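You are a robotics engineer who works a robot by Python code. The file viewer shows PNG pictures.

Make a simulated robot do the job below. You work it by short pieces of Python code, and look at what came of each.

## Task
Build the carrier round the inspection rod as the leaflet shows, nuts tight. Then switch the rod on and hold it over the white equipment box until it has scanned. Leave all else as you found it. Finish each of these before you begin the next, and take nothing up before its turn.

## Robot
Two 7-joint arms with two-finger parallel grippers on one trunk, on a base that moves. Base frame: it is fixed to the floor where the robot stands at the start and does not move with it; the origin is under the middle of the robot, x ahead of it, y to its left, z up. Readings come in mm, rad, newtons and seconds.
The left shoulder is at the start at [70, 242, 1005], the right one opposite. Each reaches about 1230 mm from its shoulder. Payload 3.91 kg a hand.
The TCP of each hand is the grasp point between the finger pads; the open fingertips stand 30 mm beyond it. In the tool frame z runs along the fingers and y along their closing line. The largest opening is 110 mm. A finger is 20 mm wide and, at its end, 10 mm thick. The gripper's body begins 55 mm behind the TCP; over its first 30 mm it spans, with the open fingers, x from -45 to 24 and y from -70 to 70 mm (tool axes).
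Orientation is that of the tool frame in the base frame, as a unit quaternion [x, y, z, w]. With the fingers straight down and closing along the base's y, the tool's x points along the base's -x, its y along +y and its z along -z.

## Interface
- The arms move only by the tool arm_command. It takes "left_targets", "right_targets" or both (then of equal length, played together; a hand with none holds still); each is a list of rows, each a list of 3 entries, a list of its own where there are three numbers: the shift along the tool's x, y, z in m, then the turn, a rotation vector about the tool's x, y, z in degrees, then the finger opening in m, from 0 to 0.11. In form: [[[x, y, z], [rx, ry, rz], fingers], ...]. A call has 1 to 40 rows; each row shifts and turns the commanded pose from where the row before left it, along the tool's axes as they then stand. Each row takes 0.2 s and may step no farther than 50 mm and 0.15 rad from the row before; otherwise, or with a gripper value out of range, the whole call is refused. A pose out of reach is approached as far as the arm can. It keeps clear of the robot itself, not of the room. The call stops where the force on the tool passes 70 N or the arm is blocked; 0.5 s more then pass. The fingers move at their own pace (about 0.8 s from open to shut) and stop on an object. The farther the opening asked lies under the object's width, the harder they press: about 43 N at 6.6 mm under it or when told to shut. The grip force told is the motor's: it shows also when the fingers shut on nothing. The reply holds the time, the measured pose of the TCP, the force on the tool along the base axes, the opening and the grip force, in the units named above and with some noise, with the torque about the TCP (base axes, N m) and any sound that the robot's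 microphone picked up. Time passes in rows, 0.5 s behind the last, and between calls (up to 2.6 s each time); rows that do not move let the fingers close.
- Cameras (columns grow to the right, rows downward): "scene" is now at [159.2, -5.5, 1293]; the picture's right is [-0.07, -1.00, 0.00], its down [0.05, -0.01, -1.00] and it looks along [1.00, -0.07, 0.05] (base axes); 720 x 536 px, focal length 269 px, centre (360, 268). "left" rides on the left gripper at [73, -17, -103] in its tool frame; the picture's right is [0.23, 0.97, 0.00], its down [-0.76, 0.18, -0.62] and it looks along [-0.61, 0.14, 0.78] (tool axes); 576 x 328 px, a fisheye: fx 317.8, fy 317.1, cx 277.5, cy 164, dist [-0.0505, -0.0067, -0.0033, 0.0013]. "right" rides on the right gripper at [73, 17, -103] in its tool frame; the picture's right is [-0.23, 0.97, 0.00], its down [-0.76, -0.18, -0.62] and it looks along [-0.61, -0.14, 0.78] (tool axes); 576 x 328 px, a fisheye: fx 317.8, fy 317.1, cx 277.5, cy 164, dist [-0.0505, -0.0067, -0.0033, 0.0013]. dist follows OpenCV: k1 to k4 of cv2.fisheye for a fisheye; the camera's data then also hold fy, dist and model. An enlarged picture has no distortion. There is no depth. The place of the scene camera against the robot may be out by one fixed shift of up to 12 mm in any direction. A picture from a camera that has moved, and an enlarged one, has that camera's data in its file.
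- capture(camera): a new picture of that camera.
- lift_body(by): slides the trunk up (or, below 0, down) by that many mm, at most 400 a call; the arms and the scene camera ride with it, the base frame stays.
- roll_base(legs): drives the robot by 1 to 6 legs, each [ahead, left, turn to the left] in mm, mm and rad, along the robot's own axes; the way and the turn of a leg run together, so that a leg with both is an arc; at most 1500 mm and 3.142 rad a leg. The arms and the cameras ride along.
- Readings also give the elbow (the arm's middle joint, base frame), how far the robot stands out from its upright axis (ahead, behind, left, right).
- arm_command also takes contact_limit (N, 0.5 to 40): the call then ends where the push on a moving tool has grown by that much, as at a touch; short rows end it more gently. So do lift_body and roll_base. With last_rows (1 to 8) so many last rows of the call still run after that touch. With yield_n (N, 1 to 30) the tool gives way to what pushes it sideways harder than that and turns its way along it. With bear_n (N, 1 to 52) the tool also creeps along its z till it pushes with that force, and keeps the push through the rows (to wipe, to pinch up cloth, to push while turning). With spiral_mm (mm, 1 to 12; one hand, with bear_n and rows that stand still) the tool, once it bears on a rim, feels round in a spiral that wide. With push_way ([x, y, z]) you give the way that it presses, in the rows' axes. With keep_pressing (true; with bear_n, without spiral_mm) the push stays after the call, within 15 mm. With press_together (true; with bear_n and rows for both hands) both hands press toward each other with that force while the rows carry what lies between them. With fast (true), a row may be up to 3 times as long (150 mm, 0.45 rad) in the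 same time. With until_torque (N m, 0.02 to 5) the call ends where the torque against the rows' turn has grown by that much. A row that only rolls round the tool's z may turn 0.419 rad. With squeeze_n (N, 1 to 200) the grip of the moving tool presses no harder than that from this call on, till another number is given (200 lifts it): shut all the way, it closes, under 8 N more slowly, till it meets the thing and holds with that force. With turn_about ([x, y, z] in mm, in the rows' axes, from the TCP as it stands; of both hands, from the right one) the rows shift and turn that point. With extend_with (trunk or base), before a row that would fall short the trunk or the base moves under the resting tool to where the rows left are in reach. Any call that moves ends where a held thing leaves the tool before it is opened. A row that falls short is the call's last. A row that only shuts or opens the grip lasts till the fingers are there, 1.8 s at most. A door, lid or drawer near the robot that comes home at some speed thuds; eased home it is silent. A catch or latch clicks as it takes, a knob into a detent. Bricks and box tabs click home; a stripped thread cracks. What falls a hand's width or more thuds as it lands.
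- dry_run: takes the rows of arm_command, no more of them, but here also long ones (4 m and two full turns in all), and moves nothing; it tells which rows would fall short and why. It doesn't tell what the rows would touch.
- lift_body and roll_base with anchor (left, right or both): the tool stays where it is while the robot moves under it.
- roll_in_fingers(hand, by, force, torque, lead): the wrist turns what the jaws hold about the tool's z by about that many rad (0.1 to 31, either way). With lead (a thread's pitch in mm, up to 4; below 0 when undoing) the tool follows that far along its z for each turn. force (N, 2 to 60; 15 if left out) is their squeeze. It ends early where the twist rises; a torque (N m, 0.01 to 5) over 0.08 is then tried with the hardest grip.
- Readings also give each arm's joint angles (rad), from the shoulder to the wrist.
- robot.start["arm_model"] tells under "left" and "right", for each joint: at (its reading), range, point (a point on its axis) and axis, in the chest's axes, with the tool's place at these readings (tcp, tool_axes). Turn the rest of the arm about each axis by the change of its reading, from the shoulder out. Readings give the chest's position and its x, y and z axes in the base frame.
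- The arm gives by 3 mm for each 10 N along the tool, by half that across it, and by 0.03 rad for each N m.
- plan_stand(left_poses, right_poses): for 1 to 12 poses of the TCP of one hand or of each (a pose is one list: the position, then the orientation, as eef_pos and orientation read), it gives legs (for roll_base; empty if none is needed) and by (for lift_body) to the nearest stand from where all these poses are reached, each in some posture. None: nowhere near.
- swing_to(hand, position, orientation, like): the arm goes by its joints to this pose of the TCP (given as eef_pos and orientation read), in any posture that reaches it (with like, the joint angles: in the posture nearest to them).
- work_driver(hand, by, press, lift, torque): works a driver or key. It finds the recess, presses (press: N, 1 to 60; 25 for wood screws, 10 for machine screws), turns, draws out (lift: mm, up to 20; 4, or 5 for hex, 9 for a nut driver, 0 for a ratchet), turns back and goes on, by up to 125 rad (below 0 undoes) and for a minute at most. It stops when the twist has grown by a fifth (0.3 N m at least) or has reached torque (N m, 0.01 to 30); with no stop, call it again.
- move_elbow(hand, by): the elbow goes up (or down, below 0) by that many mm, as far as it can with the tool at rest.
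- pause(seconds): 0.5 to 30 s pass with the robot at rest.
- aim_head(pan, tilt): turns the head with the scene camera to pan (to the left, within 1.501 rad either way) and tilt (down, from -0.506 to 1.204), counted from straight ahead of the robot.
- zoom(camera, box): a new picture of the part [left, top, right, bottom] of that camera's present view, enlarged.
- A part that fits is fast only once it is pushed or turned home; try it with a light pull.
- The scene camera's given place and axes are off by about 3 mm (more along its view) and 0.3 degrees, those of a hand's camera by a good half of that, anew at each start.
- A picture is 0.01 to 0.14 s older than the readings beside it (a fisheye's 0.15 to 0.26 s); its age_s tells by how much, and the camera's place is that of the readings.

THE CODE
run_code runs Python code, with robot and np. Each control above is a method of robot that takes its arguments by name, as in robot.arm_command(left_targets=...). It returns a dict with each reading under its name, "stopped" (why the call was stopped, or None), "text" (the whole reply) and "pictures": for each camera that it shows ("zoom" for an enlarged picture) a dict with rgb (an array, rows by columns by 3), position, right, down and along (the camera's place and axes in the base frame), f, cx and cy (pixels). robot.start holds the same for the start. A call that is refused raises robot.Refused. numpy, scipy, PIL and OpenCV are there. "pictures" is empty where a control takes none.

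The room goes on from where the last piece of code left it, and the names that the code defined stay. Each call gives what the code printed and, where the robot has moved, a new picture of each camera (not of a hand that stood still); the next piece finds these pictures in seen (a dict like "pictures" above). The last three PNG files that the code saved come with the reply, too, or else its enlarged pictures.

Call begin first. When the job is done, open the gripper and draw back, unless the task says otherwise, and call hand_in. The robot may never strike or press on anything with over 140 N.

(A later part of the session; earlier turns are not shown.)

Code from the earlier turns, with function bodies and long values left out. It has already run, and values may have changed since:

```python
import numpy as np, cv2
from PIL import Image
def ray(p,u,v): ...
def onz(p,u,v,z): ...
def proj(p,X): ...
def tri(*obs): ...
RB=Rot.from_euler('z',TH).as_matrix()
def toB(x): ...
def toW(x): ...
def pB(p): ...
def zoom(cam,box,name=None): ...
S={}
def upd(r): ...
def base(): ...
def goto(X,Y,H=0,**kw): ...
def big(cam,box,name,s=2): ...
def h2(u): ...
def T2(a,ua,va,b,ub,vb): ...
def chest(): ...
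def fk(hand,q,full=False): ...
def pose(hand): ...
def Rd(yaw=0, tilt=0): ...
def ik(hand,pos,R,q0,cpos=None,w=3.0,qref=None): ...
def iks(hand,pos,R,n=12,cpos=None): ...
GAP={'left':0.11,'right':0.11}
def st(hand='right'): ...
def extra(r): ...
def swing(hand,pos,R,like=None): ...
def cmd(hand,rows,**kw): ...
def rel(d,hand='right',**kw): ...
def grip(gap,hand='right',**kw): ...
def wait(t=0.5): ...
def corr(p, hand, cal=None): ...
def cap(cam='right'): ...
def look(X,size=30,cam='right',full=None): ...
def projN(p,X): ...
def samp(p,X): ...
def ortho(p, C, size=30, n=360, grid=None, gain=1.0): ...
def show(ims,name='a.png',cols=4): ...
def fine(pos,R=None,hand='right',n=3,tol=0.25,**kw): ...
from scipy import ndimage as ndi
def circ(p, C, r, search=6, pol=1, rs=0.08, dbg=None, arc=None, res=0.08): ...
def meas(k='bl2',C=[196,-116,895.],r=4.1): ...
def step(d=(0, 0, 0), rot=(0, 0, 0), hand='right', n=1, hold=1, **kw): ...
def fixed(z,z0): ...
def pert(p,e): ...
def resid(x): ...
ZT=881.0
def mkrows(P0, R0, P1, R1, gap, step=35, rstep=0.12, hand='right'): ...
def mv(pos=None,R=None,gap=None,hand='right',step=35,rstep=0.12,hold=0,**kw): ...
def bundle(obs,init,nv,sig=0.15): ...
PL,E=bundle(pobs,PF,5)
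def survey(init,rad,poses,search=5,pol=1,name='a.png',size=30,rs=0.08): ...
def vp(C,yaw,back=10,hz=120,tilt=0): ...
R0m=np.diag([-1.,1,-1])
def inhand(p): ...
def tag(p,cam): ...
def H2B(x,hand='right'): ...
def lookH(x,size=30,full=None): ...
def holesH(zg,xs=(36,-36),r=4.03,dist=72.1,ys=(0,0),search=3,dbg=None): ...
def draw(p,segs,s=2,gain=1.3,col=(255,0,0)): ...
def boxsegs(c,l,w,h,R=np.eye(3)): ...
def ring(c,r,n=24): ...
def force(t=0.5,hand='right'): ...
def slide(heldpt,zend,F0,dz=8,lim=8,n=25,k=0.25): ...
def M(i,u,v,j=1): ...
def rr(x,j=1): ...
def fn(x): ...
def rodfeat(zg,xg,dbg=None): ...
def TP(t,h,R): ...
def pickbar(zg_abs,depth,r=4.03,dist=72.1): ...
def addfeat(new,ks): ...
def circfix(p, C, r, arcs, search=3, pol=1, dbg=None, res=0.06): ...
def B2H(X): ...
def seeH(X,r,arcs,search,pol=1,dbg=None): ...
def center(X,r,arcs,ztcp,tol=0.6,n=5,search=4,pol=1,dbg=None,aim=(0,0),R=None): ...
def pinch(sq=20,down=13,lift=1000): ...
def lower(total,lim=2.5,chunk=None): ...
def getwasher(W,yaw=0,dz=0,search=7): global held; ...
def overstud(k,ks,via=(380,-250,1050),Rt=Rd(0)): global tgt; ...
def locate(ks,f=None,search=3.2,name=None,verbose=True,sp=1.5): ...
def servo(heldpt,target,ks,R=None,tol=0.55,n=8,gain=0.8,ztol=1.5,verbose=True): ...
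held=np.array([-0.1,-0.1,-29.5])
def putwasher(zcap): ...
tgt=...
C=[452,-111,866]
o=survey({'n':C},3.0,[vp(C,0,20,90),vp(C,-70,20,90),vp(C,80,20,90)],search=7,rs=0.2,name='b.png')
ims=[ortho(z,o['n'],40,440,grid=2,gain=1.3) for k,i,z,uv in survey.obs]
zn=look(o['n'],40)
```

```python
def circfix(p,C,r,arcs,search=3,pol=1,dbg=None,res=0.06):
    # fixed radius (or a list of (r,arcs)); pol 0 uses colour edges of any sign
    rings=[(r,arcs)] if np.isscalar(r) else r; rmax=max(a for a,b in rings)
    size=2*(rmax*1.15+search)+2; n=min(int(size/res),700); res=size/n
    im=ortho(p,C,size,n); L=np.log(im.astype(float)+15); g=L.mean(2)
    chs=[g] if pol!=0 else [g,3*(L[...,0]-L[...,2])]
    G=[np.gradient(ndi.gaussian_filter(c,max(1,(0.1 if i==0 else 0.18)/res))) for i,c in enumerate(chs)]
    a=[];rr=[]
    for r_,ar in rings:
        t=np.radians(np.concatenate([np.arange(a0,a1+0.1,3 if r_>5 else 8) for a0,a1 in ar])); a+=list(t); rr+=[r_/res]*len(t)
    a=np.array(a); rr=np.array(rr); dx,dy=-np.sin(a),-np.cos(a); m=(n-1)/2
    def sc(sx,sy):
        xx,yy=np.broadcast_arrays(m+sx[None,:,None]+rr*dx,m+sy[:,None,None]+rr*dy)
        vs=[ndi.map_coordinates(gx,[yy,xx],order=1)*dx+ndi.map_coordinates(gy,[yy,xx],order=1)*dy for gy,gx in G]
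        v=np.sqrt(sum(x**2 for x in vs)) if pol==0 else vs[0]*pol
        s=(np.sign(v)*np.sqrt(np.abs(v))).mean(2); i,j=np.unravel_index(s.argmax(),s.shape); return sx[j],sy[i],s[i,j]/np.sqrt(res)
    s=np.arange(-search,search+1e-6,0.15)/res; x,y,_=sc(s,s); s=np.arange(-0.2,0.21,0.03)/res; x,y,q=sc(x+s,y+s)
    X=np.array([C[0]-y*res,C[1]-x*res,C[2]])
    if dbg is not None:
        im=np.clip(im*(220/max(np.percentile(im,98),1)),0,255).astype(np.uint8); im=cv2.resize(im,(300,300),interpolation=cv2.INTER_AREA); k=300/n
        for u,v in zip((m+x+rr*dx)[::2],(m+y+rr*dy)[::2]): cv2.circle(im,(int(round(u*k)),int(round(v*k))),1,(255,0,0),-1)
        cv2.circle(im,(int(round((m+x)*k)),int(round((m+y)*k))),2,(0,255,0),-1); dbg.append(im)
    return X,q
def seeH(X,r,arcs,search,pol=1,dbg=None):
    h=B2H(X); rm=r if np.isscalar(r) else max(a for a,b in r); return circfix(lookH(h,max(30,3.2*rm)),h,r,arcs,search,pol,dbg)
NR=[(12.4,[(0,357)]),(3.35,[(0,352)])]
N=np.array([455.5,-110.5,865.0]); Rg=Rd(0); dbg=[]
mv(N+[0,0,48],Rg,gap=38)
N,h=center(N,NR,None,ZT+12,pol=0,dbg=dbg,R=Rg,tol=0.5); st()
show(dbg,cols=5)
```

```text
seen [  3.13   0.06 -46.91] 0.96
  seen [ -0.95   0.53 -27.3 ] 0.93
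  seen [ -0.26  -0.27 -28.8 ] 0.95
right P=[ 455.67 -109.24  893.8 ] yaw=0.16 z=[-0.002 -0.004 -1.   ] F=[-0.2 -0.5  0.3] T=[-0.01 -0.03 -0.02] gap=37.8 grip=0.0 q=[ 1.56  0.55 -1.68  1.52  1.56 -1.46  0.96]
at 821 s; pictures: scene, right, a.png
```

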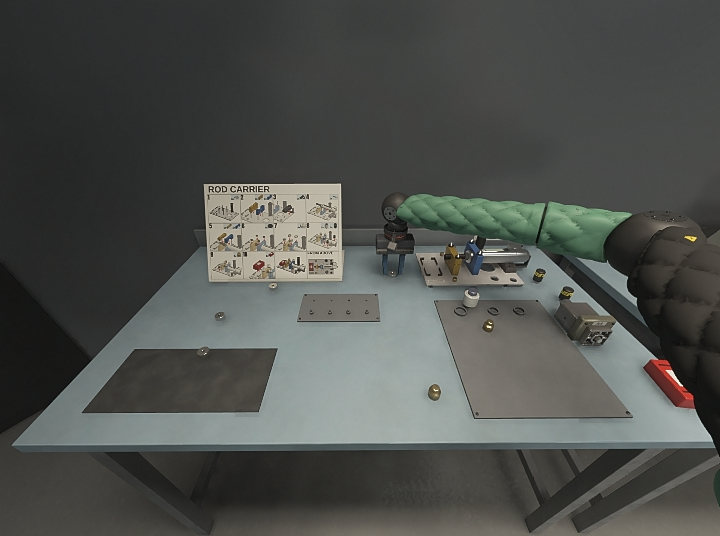

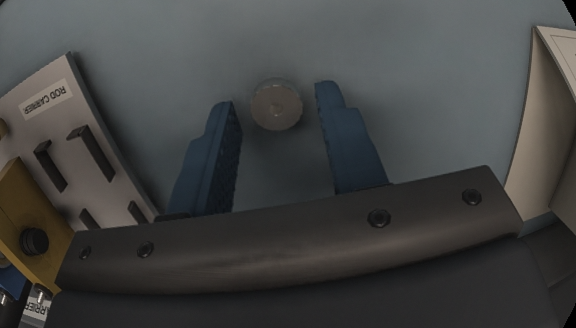

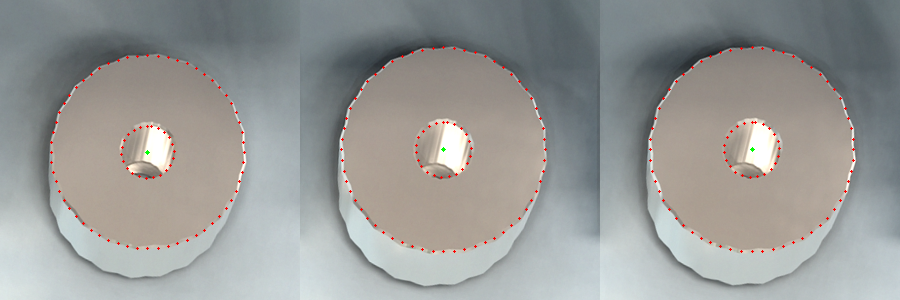

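```python
ob=[];dbg=[]
for i,f in enumerate(survey.fulls):
    X,q=circfix(f,np.array([455.3,-110,865.]),NR,None,3,0,dbg); ob.append(('n',i,f,projN(f,X)))
ob.append(('n',3,zn,np.array([292,310.])))
z=look(N,40); X,q=circfix(z,N,NR,None,2,0,dbg); ob.append(('n',4,z,projN(z,X)))
print(bundle(ob,{'n':N},5))
def vert(p,u,v,C,r):
    # height where the ray meets the near side of an upright cylinder
    o_,d=ray(p,u,v); w=(o_-C)[:2]; a=d[:2]@d[:2]; b=w@d[:2]; t=(-b-np.sqrt(b*b-a*(w@w-r*r)))/a; return (o_+t*d)[2]
C=onz(zn,292,310,865.); print(C,vert(zn,284,257,C,12.4),vert(zn,280,182,C,12.4),[vert(zn,279,174,C,r) for r in (6,7,8,9)])
```

```text
rms 0.01898755497805019
({'n': array([ 455.608, -109.979,  863.889])}, array([[ 0.454,  1.702,  0.163,  0.121, -0.077,  0.032],
       [ 0.727, -0.991,  0.476, -0.123, -0.104,  0.007],
       [-0.566,  0.414,  0.108,  0.071,  0.082,  0.025],
       [-0.237, -0.274, -0.684, -0.024,  0.085, -0.041],
       [-0.238, -0.175, -0.129, -0.01 ,  0.014, -0.   ]]))
[ 455.077 -109.627  865.   ] 864.6576240478249 855.0356915119448 [np.float64(850.0629153976506), np.float64(850.6774023784283), np.float64(851.2903304152271), np.float64(851.9022258465336)]
at 821 s; pictures: 1706_zoom.png
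```

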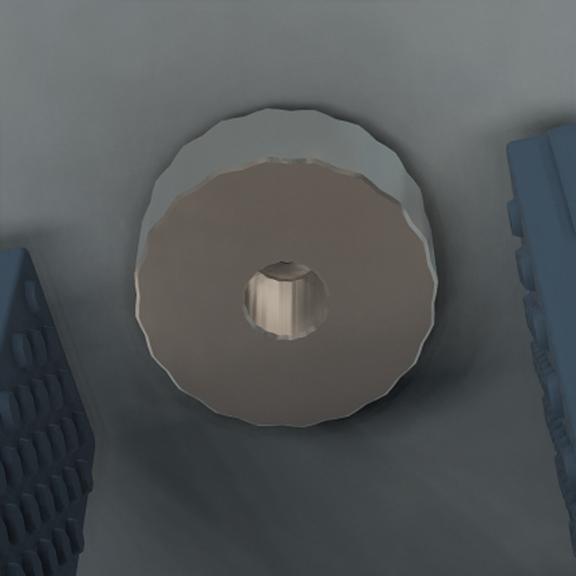

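```python
NH=13.0
def gripnut(N,zbase=851.3,Rg=Rd(0)):
    global held
    dbg=[]; N=np.array([N[0],N[1],zbase+NH])
    N,h=center(N,NR,None,zbase+33,pol=0,dbg=dbg,R=Rg,tol=0.6,n=7,search=3); st()
    if np.hypot(*h[:2])>1.3: show(dbg[-4:]); return False
    grip(0,squeeze_n=25); wait(0.5); st(); zt=(h[2]+N[2]-pose('right')[0][2])/2
    step((0,0,6),n=3); step((0,0,20),n=2); wait(0.5)
    h=np.array([0,0,zt]); z=lookH(h,40); d2=[]; hw,q=circfix(z,h,[(12.4,[(-50,30),(140,220)]),(3.35,[(0,352)])],None,3,0,d2); print('held',hw,q)
    held=np.array([hw[0],hw[1],zt-NH]); show([dbg[-1],d2[0]],'b.png'); return 21<S['right_finger_gap']<26
def nutover(k,ks,Rt=Rd(0)):
    global tgt
    tgt=PL[k]
    mv(TP(tgt+[0,0,80],held,Rt),Rt); mv(TP(tgt+[0,0,32],held,Rt),Rt,step=20); wait(0.5)
    locate(ks+[k],name='c.png')
    ok=servo(held*[0.5,0.5,1],tgt+[0,0,2],ks,Rt,tol=0.5,n=10); st(); return ok
def snap():
    z=lookH([0,0,-25],40); zs=look(tgt,60,'scene'); show([np.clip(z['rgb']*1.3,0,255).astype(np.uint8),zs['rgb']])
if gripnut(N):
    mv([None,None,1040],step=25)
    print(nutover('yF',['bF','hW','hLF'])); snap()
```

```text
seen [  0.34  -0.3  -29.5 ] 0.91
  seen [  1.14  -0.41 -18.9 ] 0.89
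  seen [ -1.86  -0.69 -18.9 ] 1.0
  seen [  1.67   0.34 -21.9 ] 0.86
  seen [ -0.83   0.07 -20.4 ] 0.9
  seen [  0.47  -0.35 -20.6 ] 0.82
right P=[ 456.25 -110.53  884.9 ] yaw=0.16 z=[-0.002 -0.004 -1.   ] F=[-0.2  0.3  0.3] T=[0.01 0.01 0.  ] gap=37.8 grip=0.0 q=[ 1.56  0.55 -1.68  1.52  1.56 -1.45  0.96]
right P=[ 456.15 -110.92  884.7 ] yaw=0.25 z=[ 0.004 -0.002 -1.   ] F=[ 0.1  0.1 -1. ] T=[-0.01  0.01 -0.02] gap=24.1 grip=24.4 q=[ 1.55  0.55 -1.68  1.52  1.55 -1.44  0.96]
held [  0.5   -0.34 -20.5 ] 0.7713591497363804
bF [0.86 0.23] 2.06 0.061 
hW [0.63 0.15] 12.68 0.046 
hLF [0.46 0.06] 10.66 0.044 
yF [0.21 1.34] 2.19 0.136 DROP
e [-0.68 -0.45 -0.47  0.19 -0.12  1.36] n 3
err [  2.94  -0.09 -31.  ] rot [-0.    0.03 -0.18] e [-0.54 -0.25 -0.6 ] n 3
err [-2.92 -2.12 -5.37] rot [-0.01  0.09 -0.09] e [-1.07  0.49 -0.04] n 2
err [ 0.42  0.15 -1.4 ] rot [-0.03 -0.01 -0.23] e [-0.84  0.47 -0.91] n 3
right P=[ 449.98 -308.24  976.8 ] yaw=0.16 z=[ 0.  0. -1.] F=[-0.2 -0.6  0.1] T=[0.02 0.03 0.01] gap=24.1 grip=24.4 q=[ 1.64  0.82 -1.64  1.57  1.61 -1.55  0.74]
True
at 842 s; pictures: scene, right, b.png, c.png, a.png
```

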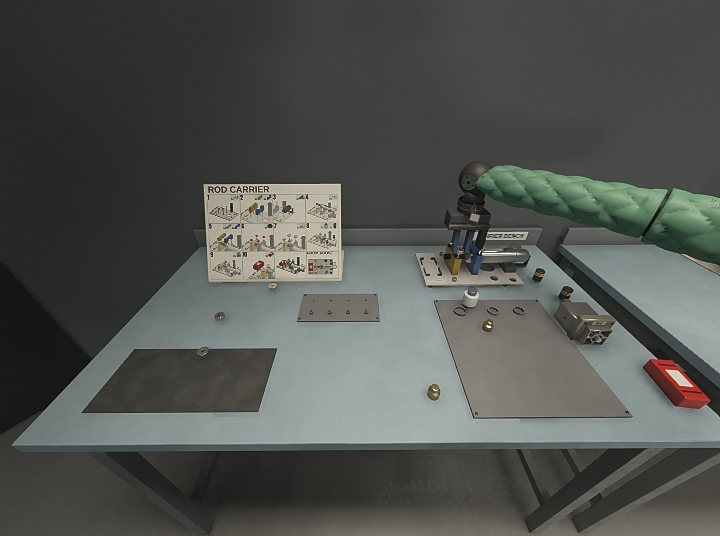

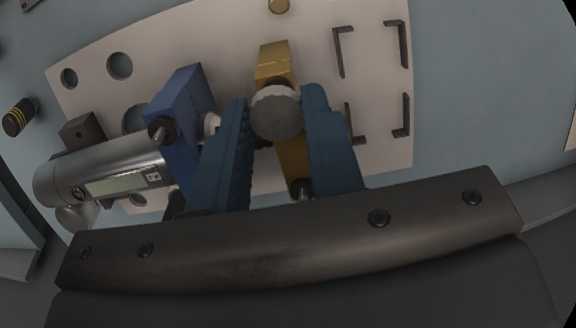

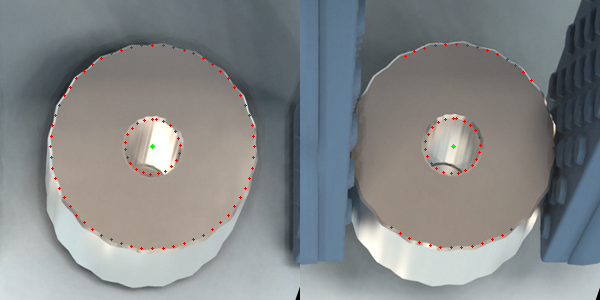

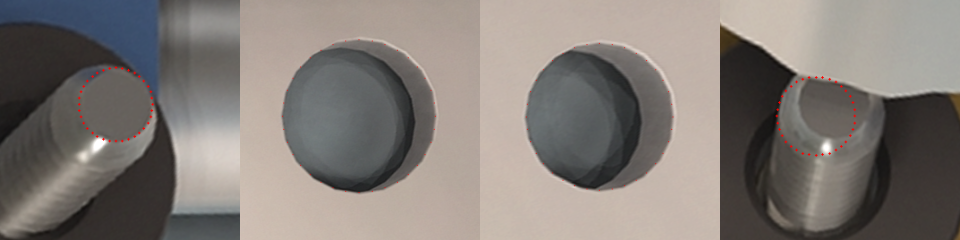

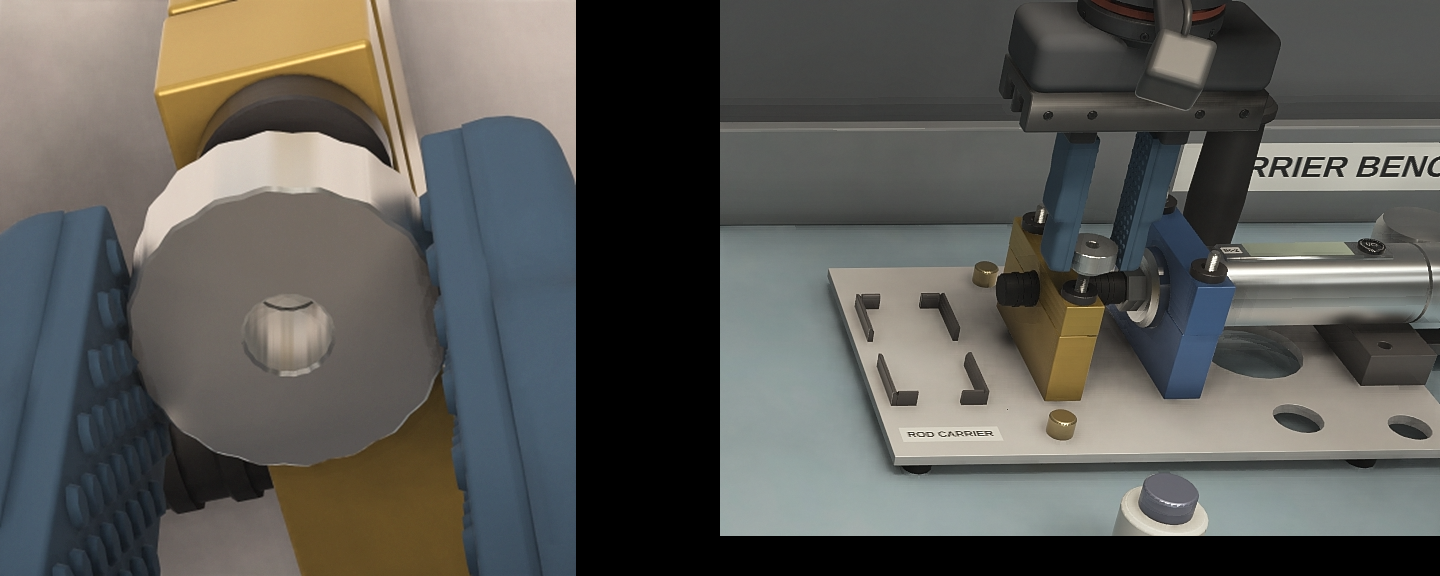

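```python
KS=['bF','hW','hLF']
def where(ks=None):
    F=force(); P,R,e=locate(ks or KS,verbose=False); x=P+R@R0m@held-tgt; print('  nut-stud',x.round(2),'F',F.round(1),'n',locate.n); return x,F
lower(9,3); where(); lower(4.5,4); where(); snap()
```

```text
low [ 450.12 -308.38  937.7 ] True [-0.  -1.2 -0.3]
  nut-stud [ 0.02 -0.12 -2.  ] F [ 0.8  0.3 -0.5] n 3
  low [ 451.54 -307.7   935.8 ] True [ 2.1 -0.5  0.8]
  nut-stud [ 0.36 -0.47 -2.69] F [3.4 0.6 0.8] n 3
at 845 s; pictures: scene, right, a.png
```

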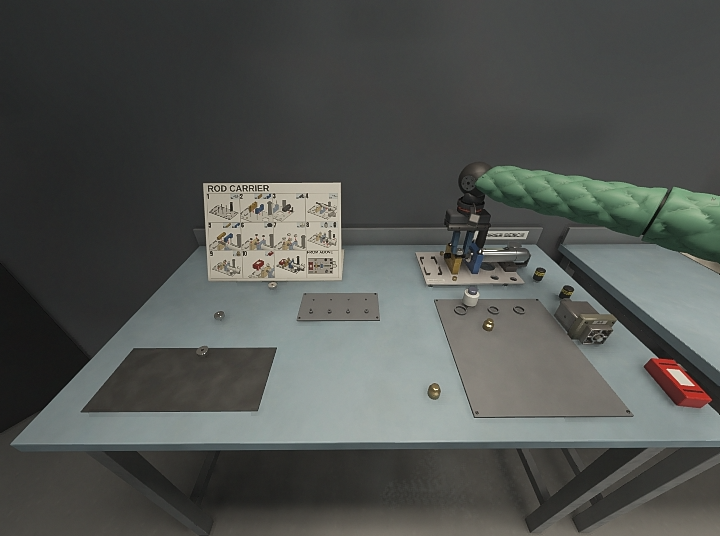

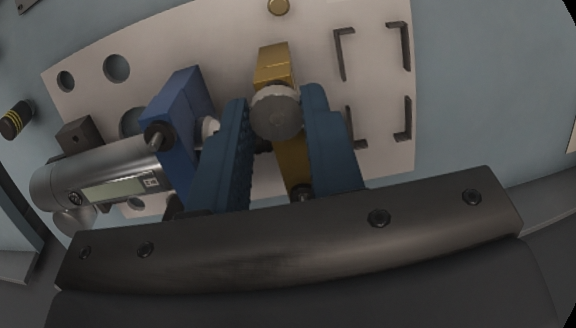

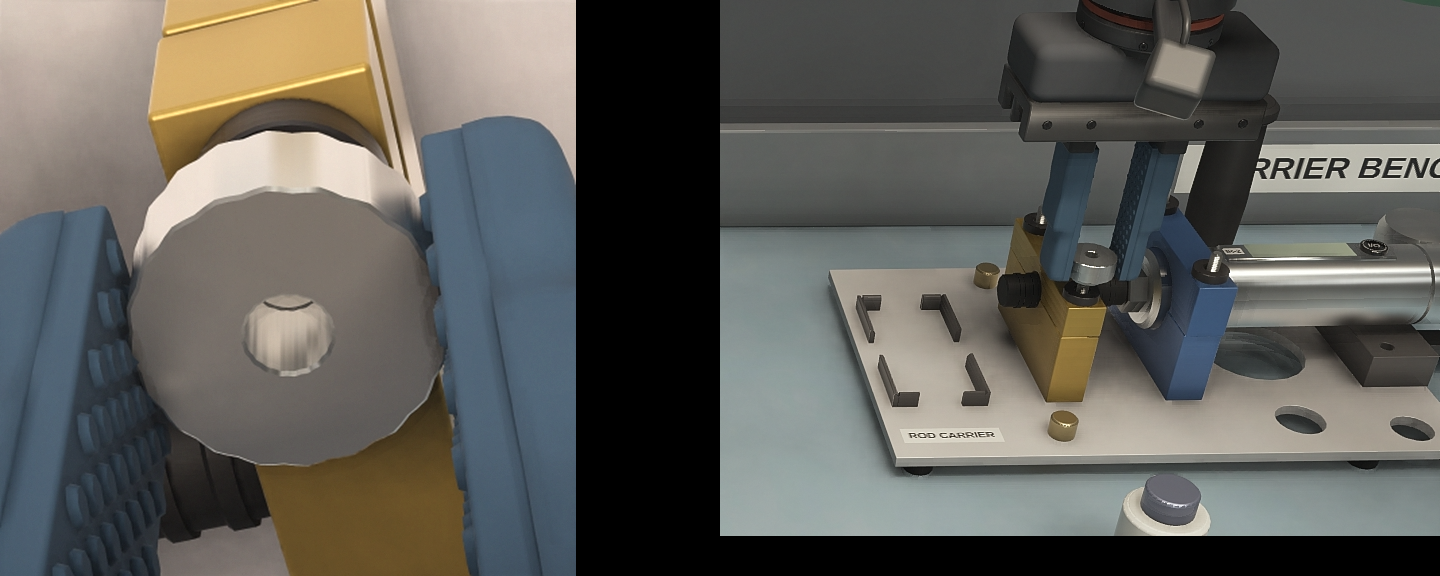

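```python
def seat(n=5,lim=4):
    for i in range(n):
        x,F=where(); F=F-[0,-0.2,-0.3]
        if np.hypot(*F[:2])>1.6: step(np.clip([F[0]*0.22,F[1]*0.22,0],-1.2,1.2)); continue
        if F[2]>1.5: return True
        lower(3,lim)
    return False
print(seat(7)); where(); st(); snap()
```

```text
nut-stud [-0.06 -0.33 -2.08] F [2.5 0.5 0.4] n 3
  nut-stud [ 0.21  0.02 -2.42] F [ 0.9 -0.5  2.4] n 3
True
  nut-stud [ 0.3   0.15 -2.59] F [ 1.6 -1.6  2.5] n 3
right P=[ 450.03 -306.9   969.7 ] yaw=0.16 z=[-0.006  0.001 -1.   ] F=[ 1.6 -1.6  2.5] T=[-0.03 -0.06 -0.01] gap=24.1 grip=24.6 q=[ 1.65  0.82 -1.66  1.57  1.62 -1.54  0.74]
at 847 s; pictures: scene, a.png
```

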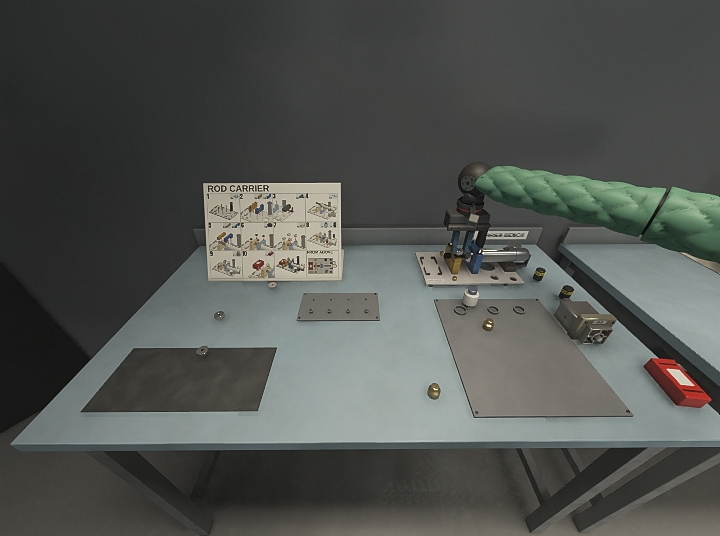

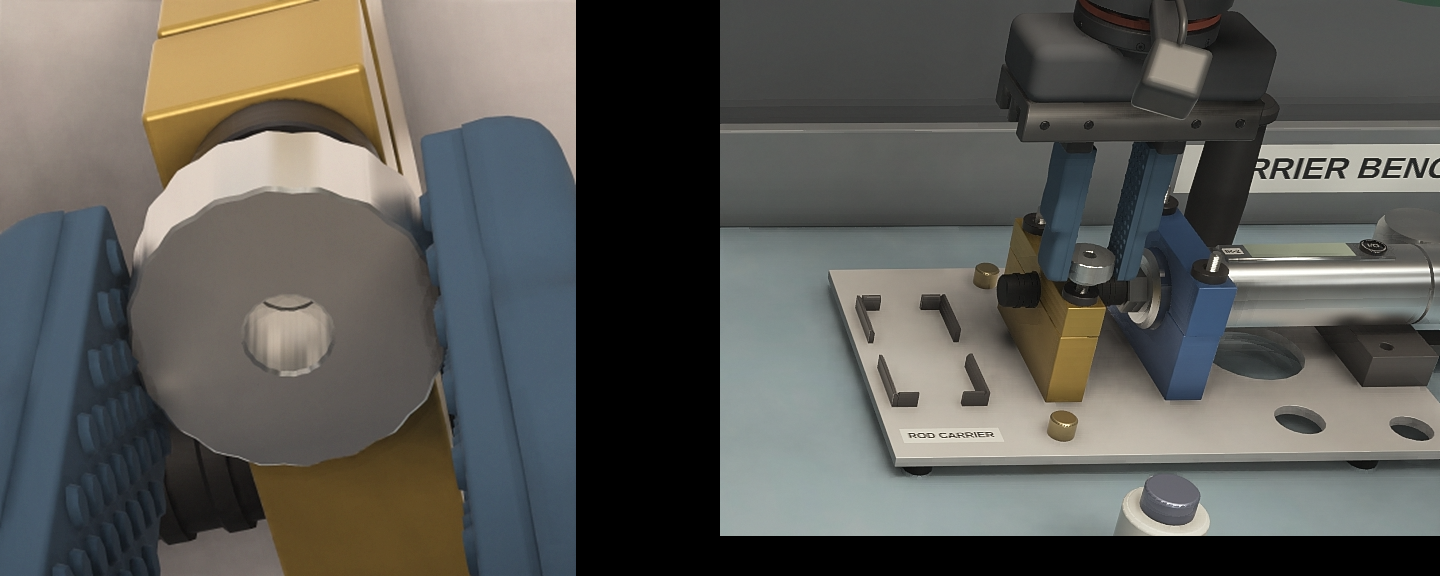

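```python
def roll(deg,rate=12,**kw):
    n=int(np.ceil(abs(deg)/rate)); r=cmd('right',[[[0,0,0],[0,0,deg/n],GAP['right']]]*n,**kw); st(); return r
r=roll(-180,bear_n=3,until_torque=0.15)
if not r['stopped']:
    r=roll(180,bear_n=4,until_torque=0.15); where()
    if not r['stopped']: r=roll(115,bear_n=4,until_torque=0.15)
wait(0.5); st(); snap()
```

```text
>> stopped in row 6 (right hand): the torque grew by the amount asked; the commanded pose is now the measured one
right P=[ 450.04 -306.49  965.8 ] yaw=44.87 z=[-0.003 -0.001 -1.   ] F=[ 3.5 -0.1 -1.8] T=[-0.01 -0.04  0.01] gap=23.4 grip=22.7 q=[ 1.61  0.82 -1.6   1.57  1.59 -1.57 -0.04]
right P=[ 449.65 -306.8   966.1 ] yaw=45.09 z=[-0.005 -0.004 -1.   ] F=[-0.5 -1.9 -6.3] T=[-0.07 -0.    0.05] gap=23.3 grip=22.2 q=[ 1.6   0.82 -1.6   1.57  1.58 -1.56 -0.04]
at 849 s; pictures: scene, right, a.png
```

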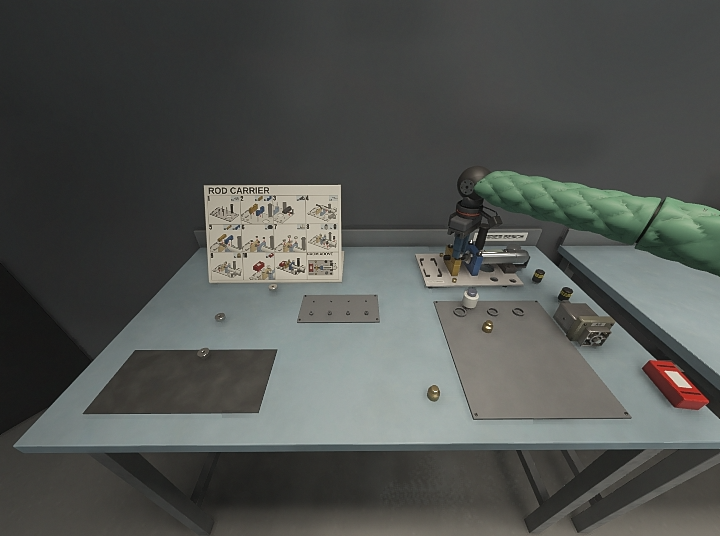

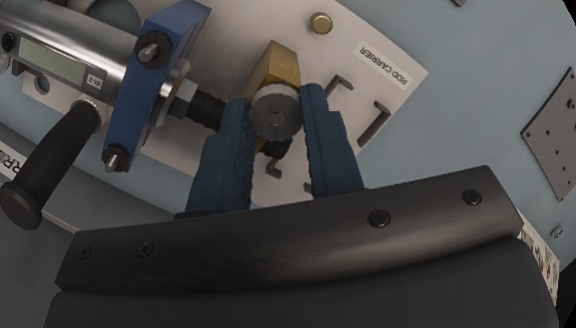

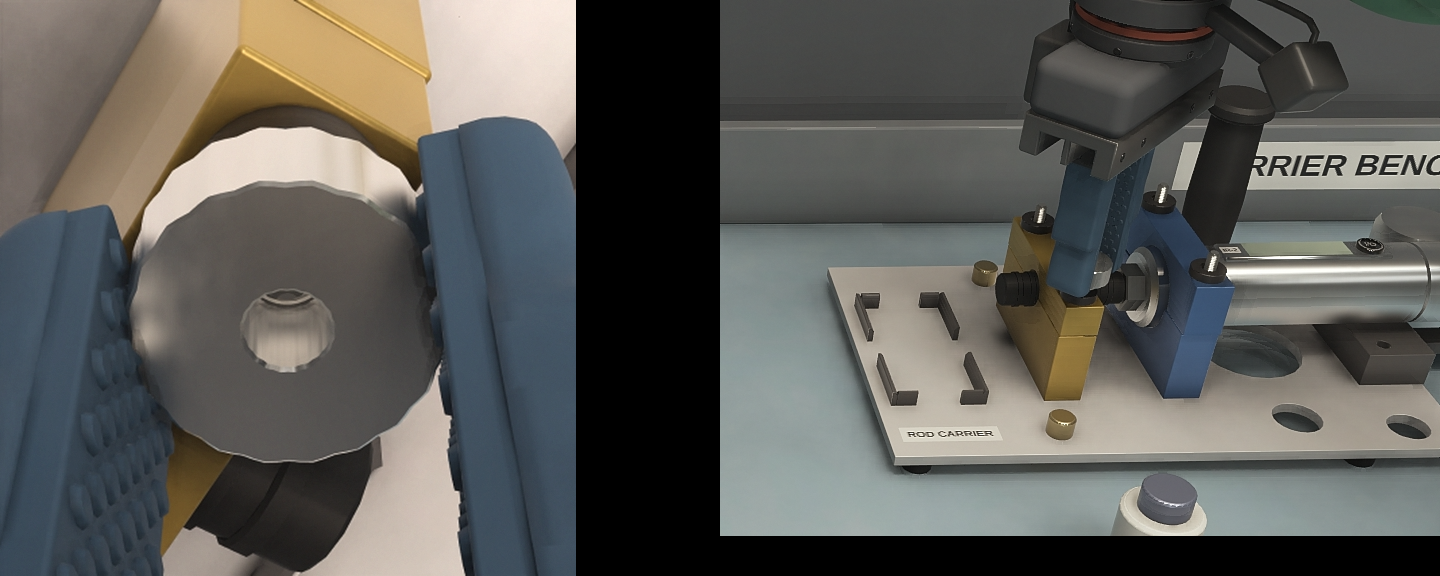

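```python
step((0,-0.3,-1.5)); wait(0.5); st()
r=upd(robot.roll_in_fingers(hand='right',by=31,force=15,lead=1.0)); extra(r); st(); GAP['right']=S['right_finger_gap']/1000
snap()
```

```text
right P=[ 449.74 -306.83  966.  ] yaw=44.62 z=[-0.005 -0.001 -1.   ] F=[-0.7 -1.2  5.2] T=[-0.05  0.01  0.04] gap=22.6 grip=23.8 q=[ 1.59  0.82 -1.6   1.57  1.58 -1.56 -0.04]
  >> fingers rolled: 18.326 | strokes: 7
right P=[ 449.57 -307.09  965.  ] yaw=-106.03 z=[-0.015  0.006 -1.   ] F=[0.1 0.2 0.5] T=[ 0.01 -0.02  0.01] gap=35.9 grip=0.0 q=[ 1.05  0.65 -0.75  1.57  1.12 -2.02  2.49]
at 909 s; pictures: scene, right, a.png
```

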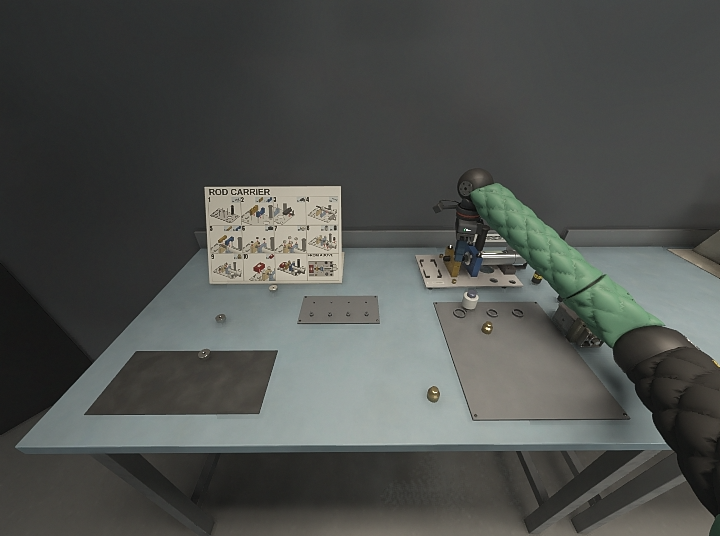

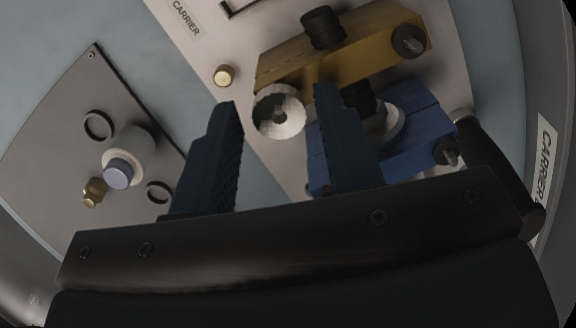

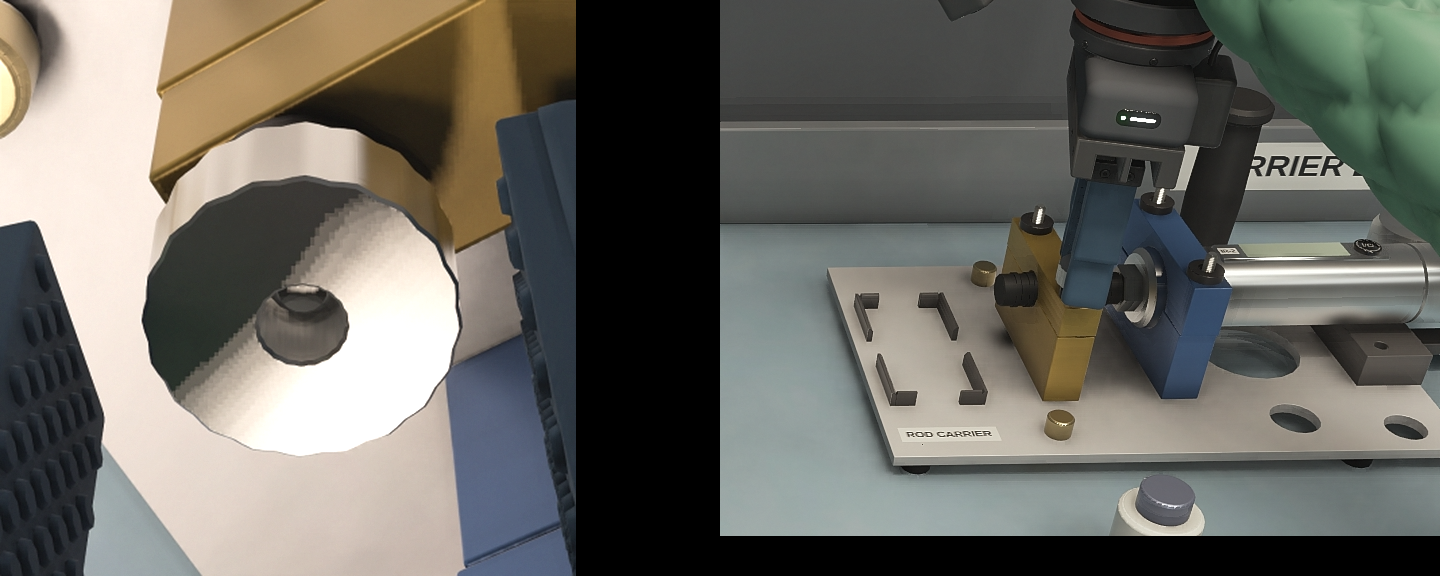

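```python
print(r['text']); print(toB(S['right_elbow']),chest()[0])
GAP['right']=0.038
step((0,0,40),n=4)
r=upd(robot.move_elbow(hand='right',by=250)); extra(r); st(); print(toB(S['right_elbow']))
mv(tgt+[0,0,60],Rd(0)); wait(0.5); st(); print(toB(S['right_elbow']))
P,R,e=locate(['bF','hW','hLF','yB'])
z=pert(look(tgt,40),e); dbg=[]
for zz in (943,946): print(circfix(z,np.array([tgt[0],tgt[1],zz]),NR,None,3,0,dbg),tgt)
zs=look(tgt,60,'scene'); show([z['rgb'],zs['rgb']])
```

```text
time: 908.8
left_eef_pos: [2204.8, -2640.9, 1567.3]
left_orientation: [0.61, 0.792, 0.0, -0.001]
left_ft_force: [0.1, -0.5, 0.1]
left_mean force: [0.07, 0.03, 0.23]
left_wrist_torque: [-0.01, 0.01, 0.03]
left_finger_gap: 110.1
left_grasp_force: 0.1
left_joint angles: [-0.044, 2.443, 0.637, 1.648, 2.538, -1.857, 0.555]
left_elbow: [2319.3, -2172.9, 1590.7]
right_eef_pos: [1662.6, -3114.8, 965.0]
right_orientation: [1.0, -0.008, 0.001, -0.008]
right_ft_force: [0.2, -0.1, 0.5]
right_mean force: [0.26, -0.69, -0.62]
right_wrist_torque: [-0.02, -0.02, 0.01]
right_finger_gap: 35.9
right_grasp_force: 0.0
right_joint angles: [1.049, 0.649, -0.749, 1.566, 1.122, -2.016, 2.487]
right_elbow: [1321.0, -2794.4, 964.8]
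trunk travel left (down, up): [-607.0, 333.0]
robot x, y, heading: [1731.6, -2200.1, -1.314]
stands out: [934.0, 270.0, 674.0, 649.0]
chest position: [1737.4, -2211.9, 1161.5]
chest axes: [[0.253, -0.9674, -0.0079], [0.9675, 0.253, -0.0003], [0.0023, -0.0076, 1.0]]
head pan, tilt: [-0.002, 0.602]
fingers rolled: 18.326
strokes: 7
[  51.181 -553.33   964.8  ] [-402.594    0.551 1161.5  ]
right P=[ 449.38 -307.04 1003.  ] yaw=-106.03 z=[-0.017  0.005 -1.   ] F=[ 0.3 -0.2  0.3] T=[-0.   -0.01  0.  ] gap=37.6 grip=0.1 q=[ 1.81  0.8  -1.84  1.56  1.75 -1.48  2.57]
[  43.945 -610.418 1239.8  ]
right P=[ 448.9  -309.19 1001.4 ] yaw=-0.25 z=[ 0.003 -0.    -1.   ] F=[ 0.1 -0.2  0.4] T=[ 0.04 -0.02  0.04] gap=37.6 grip=0.2 q=[ 1.74  0.82 -1.75  1.57  1.68 -1.51  0.74]
[  43.268 -616.761 1217.4  ]
bF [ 0.48 -1.04] 2.03 0.054 
hW [ 0.09 -1.12] 12.71 0.044 
hLF [ 0.13 -1.4 ] 10.7 0.039 
yB [-3.25  1.3 ] 1.95 0.195 DROP
e [-0.07  0.64 -0.76  0.34 -0.21  0.31] n 3
(array([ 450.848, -307.543,  943.   ]), np.float64(0.7612632154286809)) [ 449.808 -307.773  938.994]
(array([ 449.198, -307.303,  946.   ]), np.float64(1.0405570834234554)) [ 449.808 -307.773  938.994]
at 917 s; pictures: scene, right, a.png
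```

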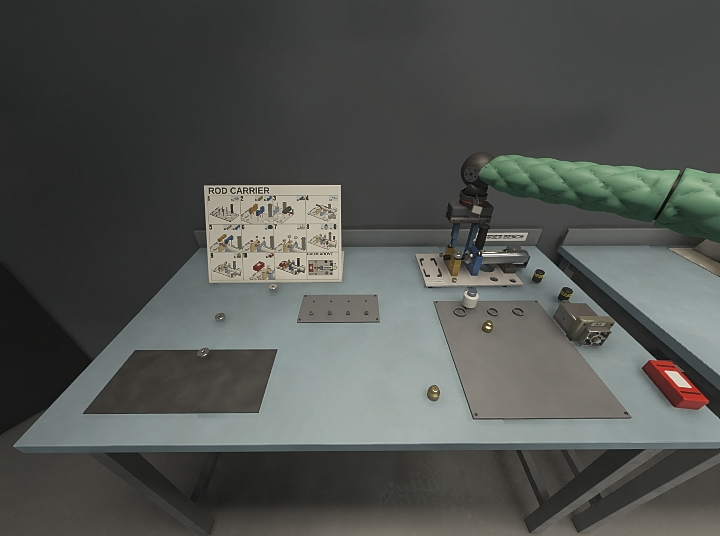

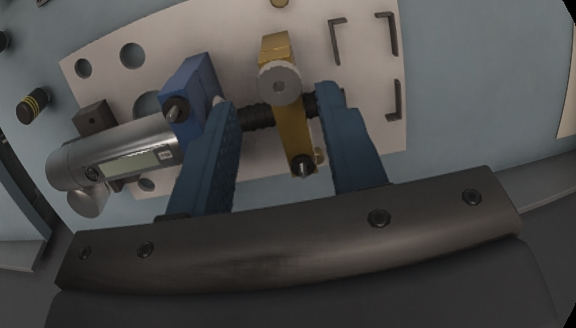

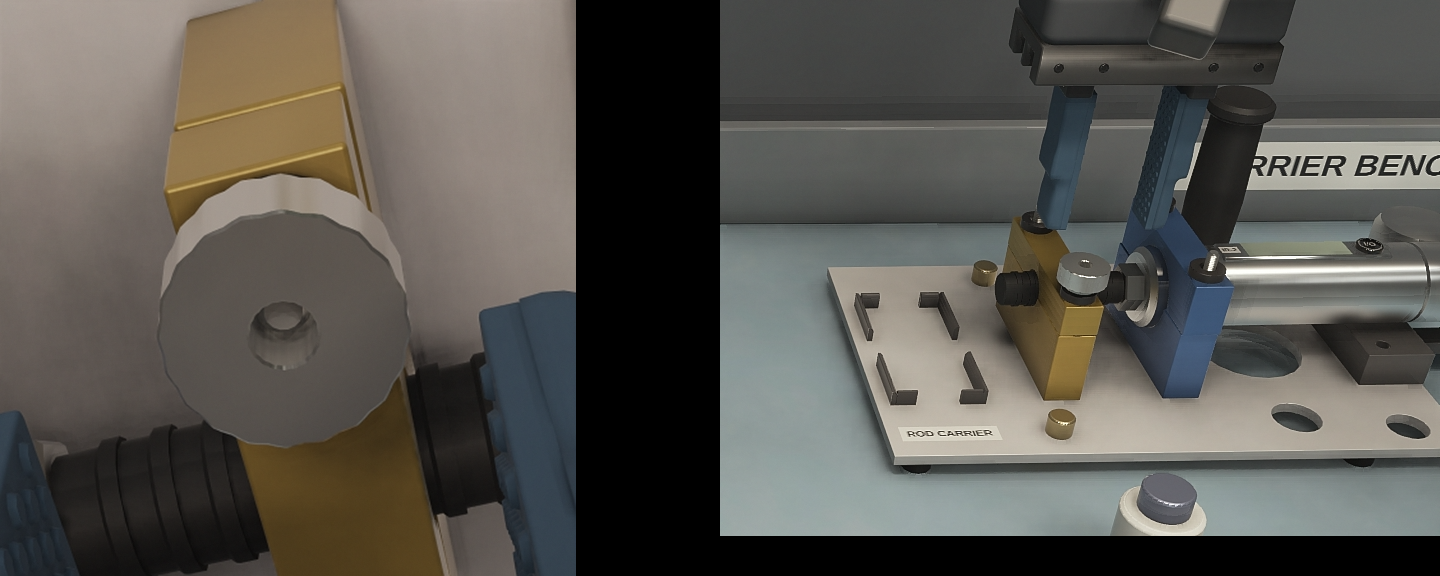

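```python
def elbow(): return toB(S['right_elbow']).round(0)
def yawnow():
    R=pose('right')[1]; return np.degrees(np.arctan2(-R[1,0],-R[0,0]))
def nutdepth(k,dbg=None,guess=5):
    # stud tip below the nut's top, from the parallax between the two
    z=look(PL[k]+[0,0,guess],40); X,q=circfix(z,PL[k]+[0,0,guess],NR,None,3.5,0,dbg)
    o_,d=ray(z,*projN(z,X)); X2,q2=circfix(z,X-[d[0]/-d[2]*guess,d[1]/-d[2]*guess,0],2.0,[(-100+yawnow(),100+yawnow())],1.6,0,dbg)
    dh=-(X2-X)[:2]@d[:2]/(d[:2]@d[:2])*-d[2]; return dh,X
def relax(n=2,kz=0.25):
    for i in range(n):
        F=force()-[0,-0.2,-0.1]
        if np.abs(F).max()<2.5: break
        step(np.clip(F*[0.2,0.2,kz]*(np.abs(F)>1.5),-1.2,1.2),hold=0)
def stroke(k,ztop,torque,y0=95,deg=160,sq=43,rate=10,r=NR,gapo=38):
    C=np.array([PL[k][0],PL[k][1],ztop])
    grip(gapo); mv(C+[0,0,21],Rd(y0),rstep=0.14)
    if elbow()[2]<1120: upd(robot.move_elbow(hand='right',by=float(1200-elbow()[2])))
    for i in range(3):
        wait(0.5); h,q=seeH(C,r,None,3.5,0); P,R=pose('right'); d=R@R0m@np.array([h[0],h[1],0]); d[2]=ztop+20.5-P[2]
        if np.hypot(*h[:2])<0.8 and abs(d[2])<1.5: break
        if i<2: step(d*0.8)
    grip(0,squeeze_n=sq); relax(); ya=yawnow(); F=(RB.T@S['right_ft_force']).round(1)
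    n=int(np.ceil(deg/rate)); res=cmd('right',[[[0,0,1e-3*deg/360/n],[0,0,deg/n],GAP['right']]]*n,until_torque=torque)
    turned=(ya-yawnow()+10)%360-10
    print('stroke: off',h[:2].round(1),'F0',F,'turned',round(turned),'F',(RB.T@S['right_ft_force']).round(1),'Tz',S['right_wrist_torque'][2],'gap',S['right_finger_gap'],'elbow',elbow()[2])
    return res,turned
dbg=[]; print(nutdepth('yF',dbg))
res,t=stroke('yF',944.3,0.2)
if not res['stopped']: res,t=stroke('yF',944,0.2)
grip(38); mv(tgt+[0,0,50],Rd(0)); wait(0.5); print(nutdepth('yF',dbg)); show(dbg)
```

```text
(np.float64(5.858049273868534), array([ 450.748, -308.213,  943.994]))
stroke: off [-0.4  0.3] F0 [-1.4 -0.5 -0.6] turned 160 F [-1.4  4.   0.6] Tz 0.02 gap 23.9 elbow 1213.0
stroke: off [ 0.1 -0.8] F0 [ 1.  -1.3  0. ] turned 160 F [ 3.4 -2.   0.2] Tz 0.06 gap 22.1 elbow 1214.0
(np.float64(4.4644515095270805), array([ 449.878, -307.883,  943.994]))
at 943 s; pictures: scene, right, a.png
```

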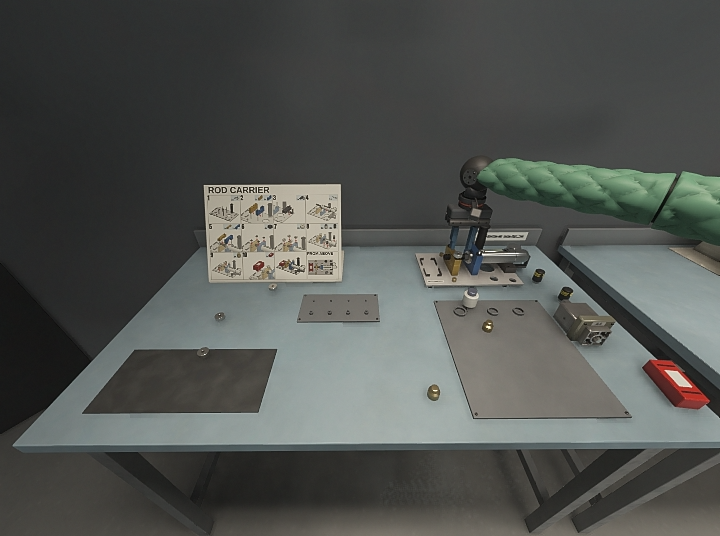

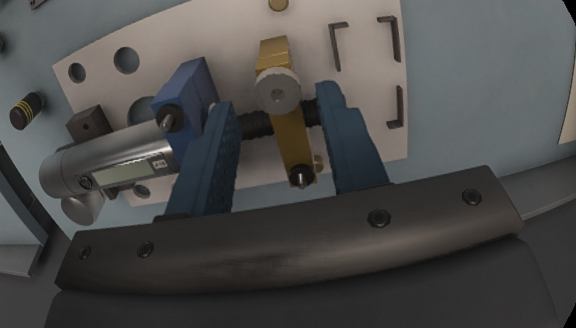

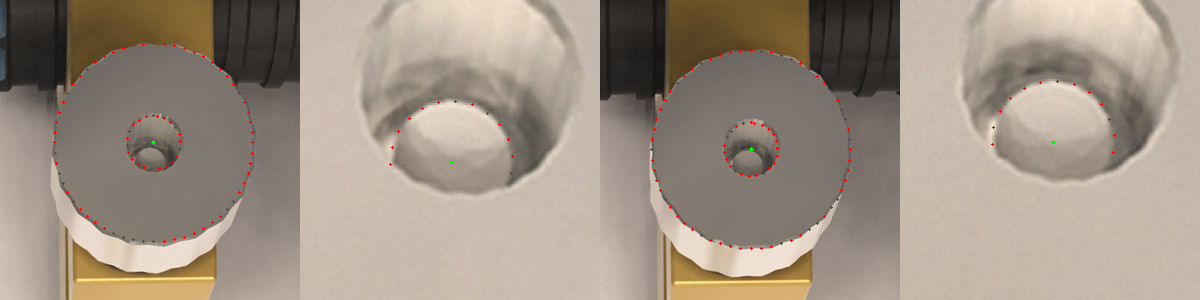

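```python
for i in range(4):
    res,t=stroke('yF',943.3,0.2)
    if res['stopped']: break
print(res['text'][-300:]); st()
snap()
```

```text
>> stopped in row 6 (right hand): the torque grew by the amount asked; the commanded pose is now the measured one
stroke: off [0.  0.3] F0 [-2.2 -0.   0.4] turned 51 F [-1.2  0.3  0.4] Tz -0.11 gap 23.7 elbow 1194.0
923.0, 270.0, 669.0, 701.0]
chest position: [1737.2, -2211.0, 1151.9]
chest axes: [[0.253, -0.9674, -0.0079], [0.9675, 0.253, 0.0001], [0.002, -0.0077, 1.0]]
head pan, tilt: [-0.002, 0.602]
stopped in row 6 (right hand): the torque grew by the amount asked; the commanded pose is now the measured one
right P=[ 450.39 -308.66  962.7 ] yaw=44.51 z=[ 0.  0. -1.] F=[-1.2  0.3  0.4] T=[-0.01 -0.04 -0.11] gap=23.7 grip=43.1 q=[ 1.69  0.82 -1.73  1.57  1.65 -1.49 -0.04]
at 953 s; pictures: scene, right, a.png
```

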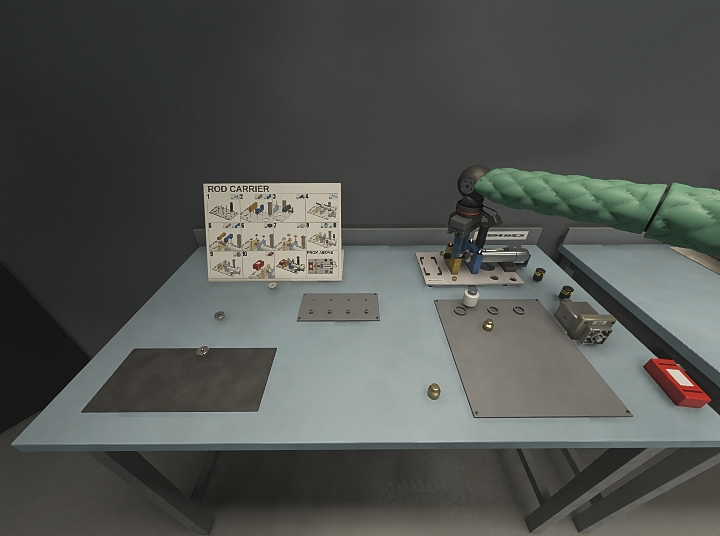

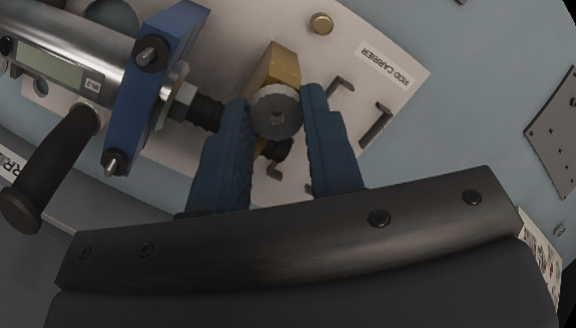

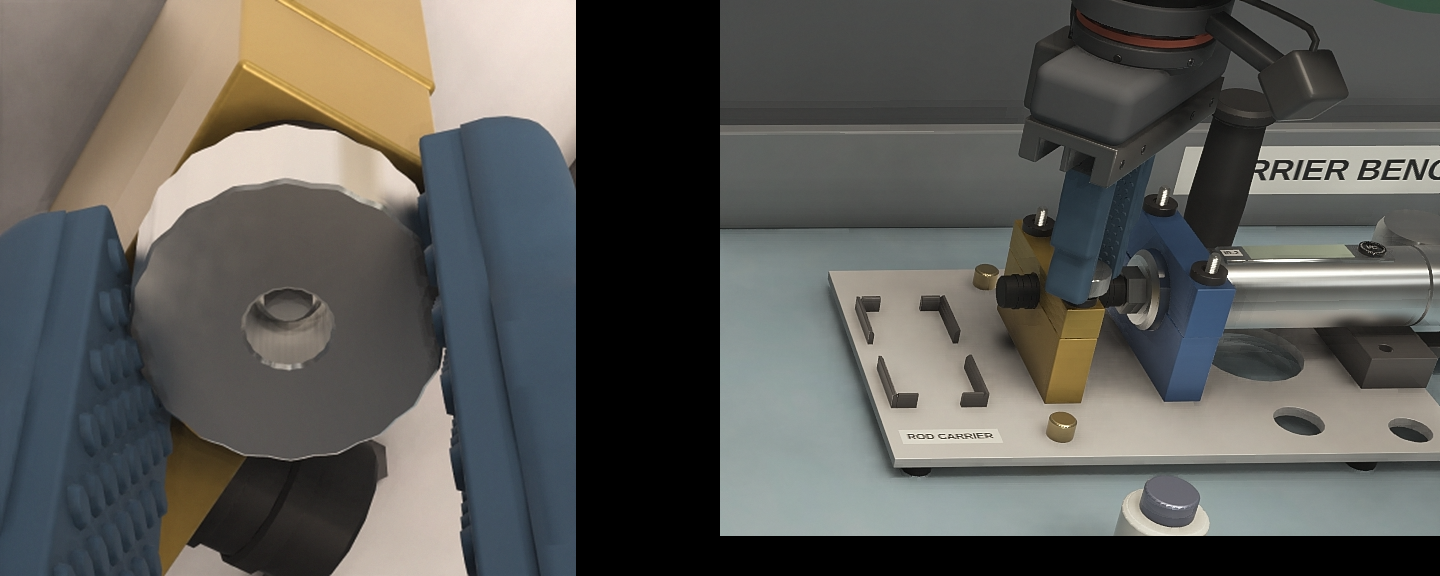

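```python
def tighten(tmax=0.5,dd=2,n=16):
    out=[]
    for i in range(n):
        r=cmd('right',[[[0,0,0],[0,0,dd],GAP['right']]]); T=S['right_wrist_torque'][2]; out.append((round(yawnow(),1),T))
        if abs(T)>=tmax or r['stopped']: break
        if len(out)>=4 and abs(T)>0.2 and abs(T)<abs(out[-4][1])+0.03: break
    print(out); return out
z0=lookH([0,0,-25],40)
tighten(0.5); st()
z=lookH([0,0,-25],40); zs=look(tgt,60,'scene'); show([np.clip(z['rgb']*1.3,0,255).astype(np.uint8),zs['rgb']])
```

```text
[(np.float64(43.6), 0.12), (np.float64(41.4), 0.19), (np.float64(39.5), 0.12), (np.float64(37.3), 0.19), (np.float64(35.5), 0.21)]
right P=[ 450.51 -308.59  962.6 ] yaw=35.52 z=[-0.001 -0.002 -1.   ] F=[-4.4  0.7 -0.2] T=[-0.02  0.01  0.21] gap=23.7 grip=42.6 q=[ 1.69  0.81 -1.73  1.57  1.65 -1.5   0.12]
at 956 s; pictures: scene, right, a.png
```

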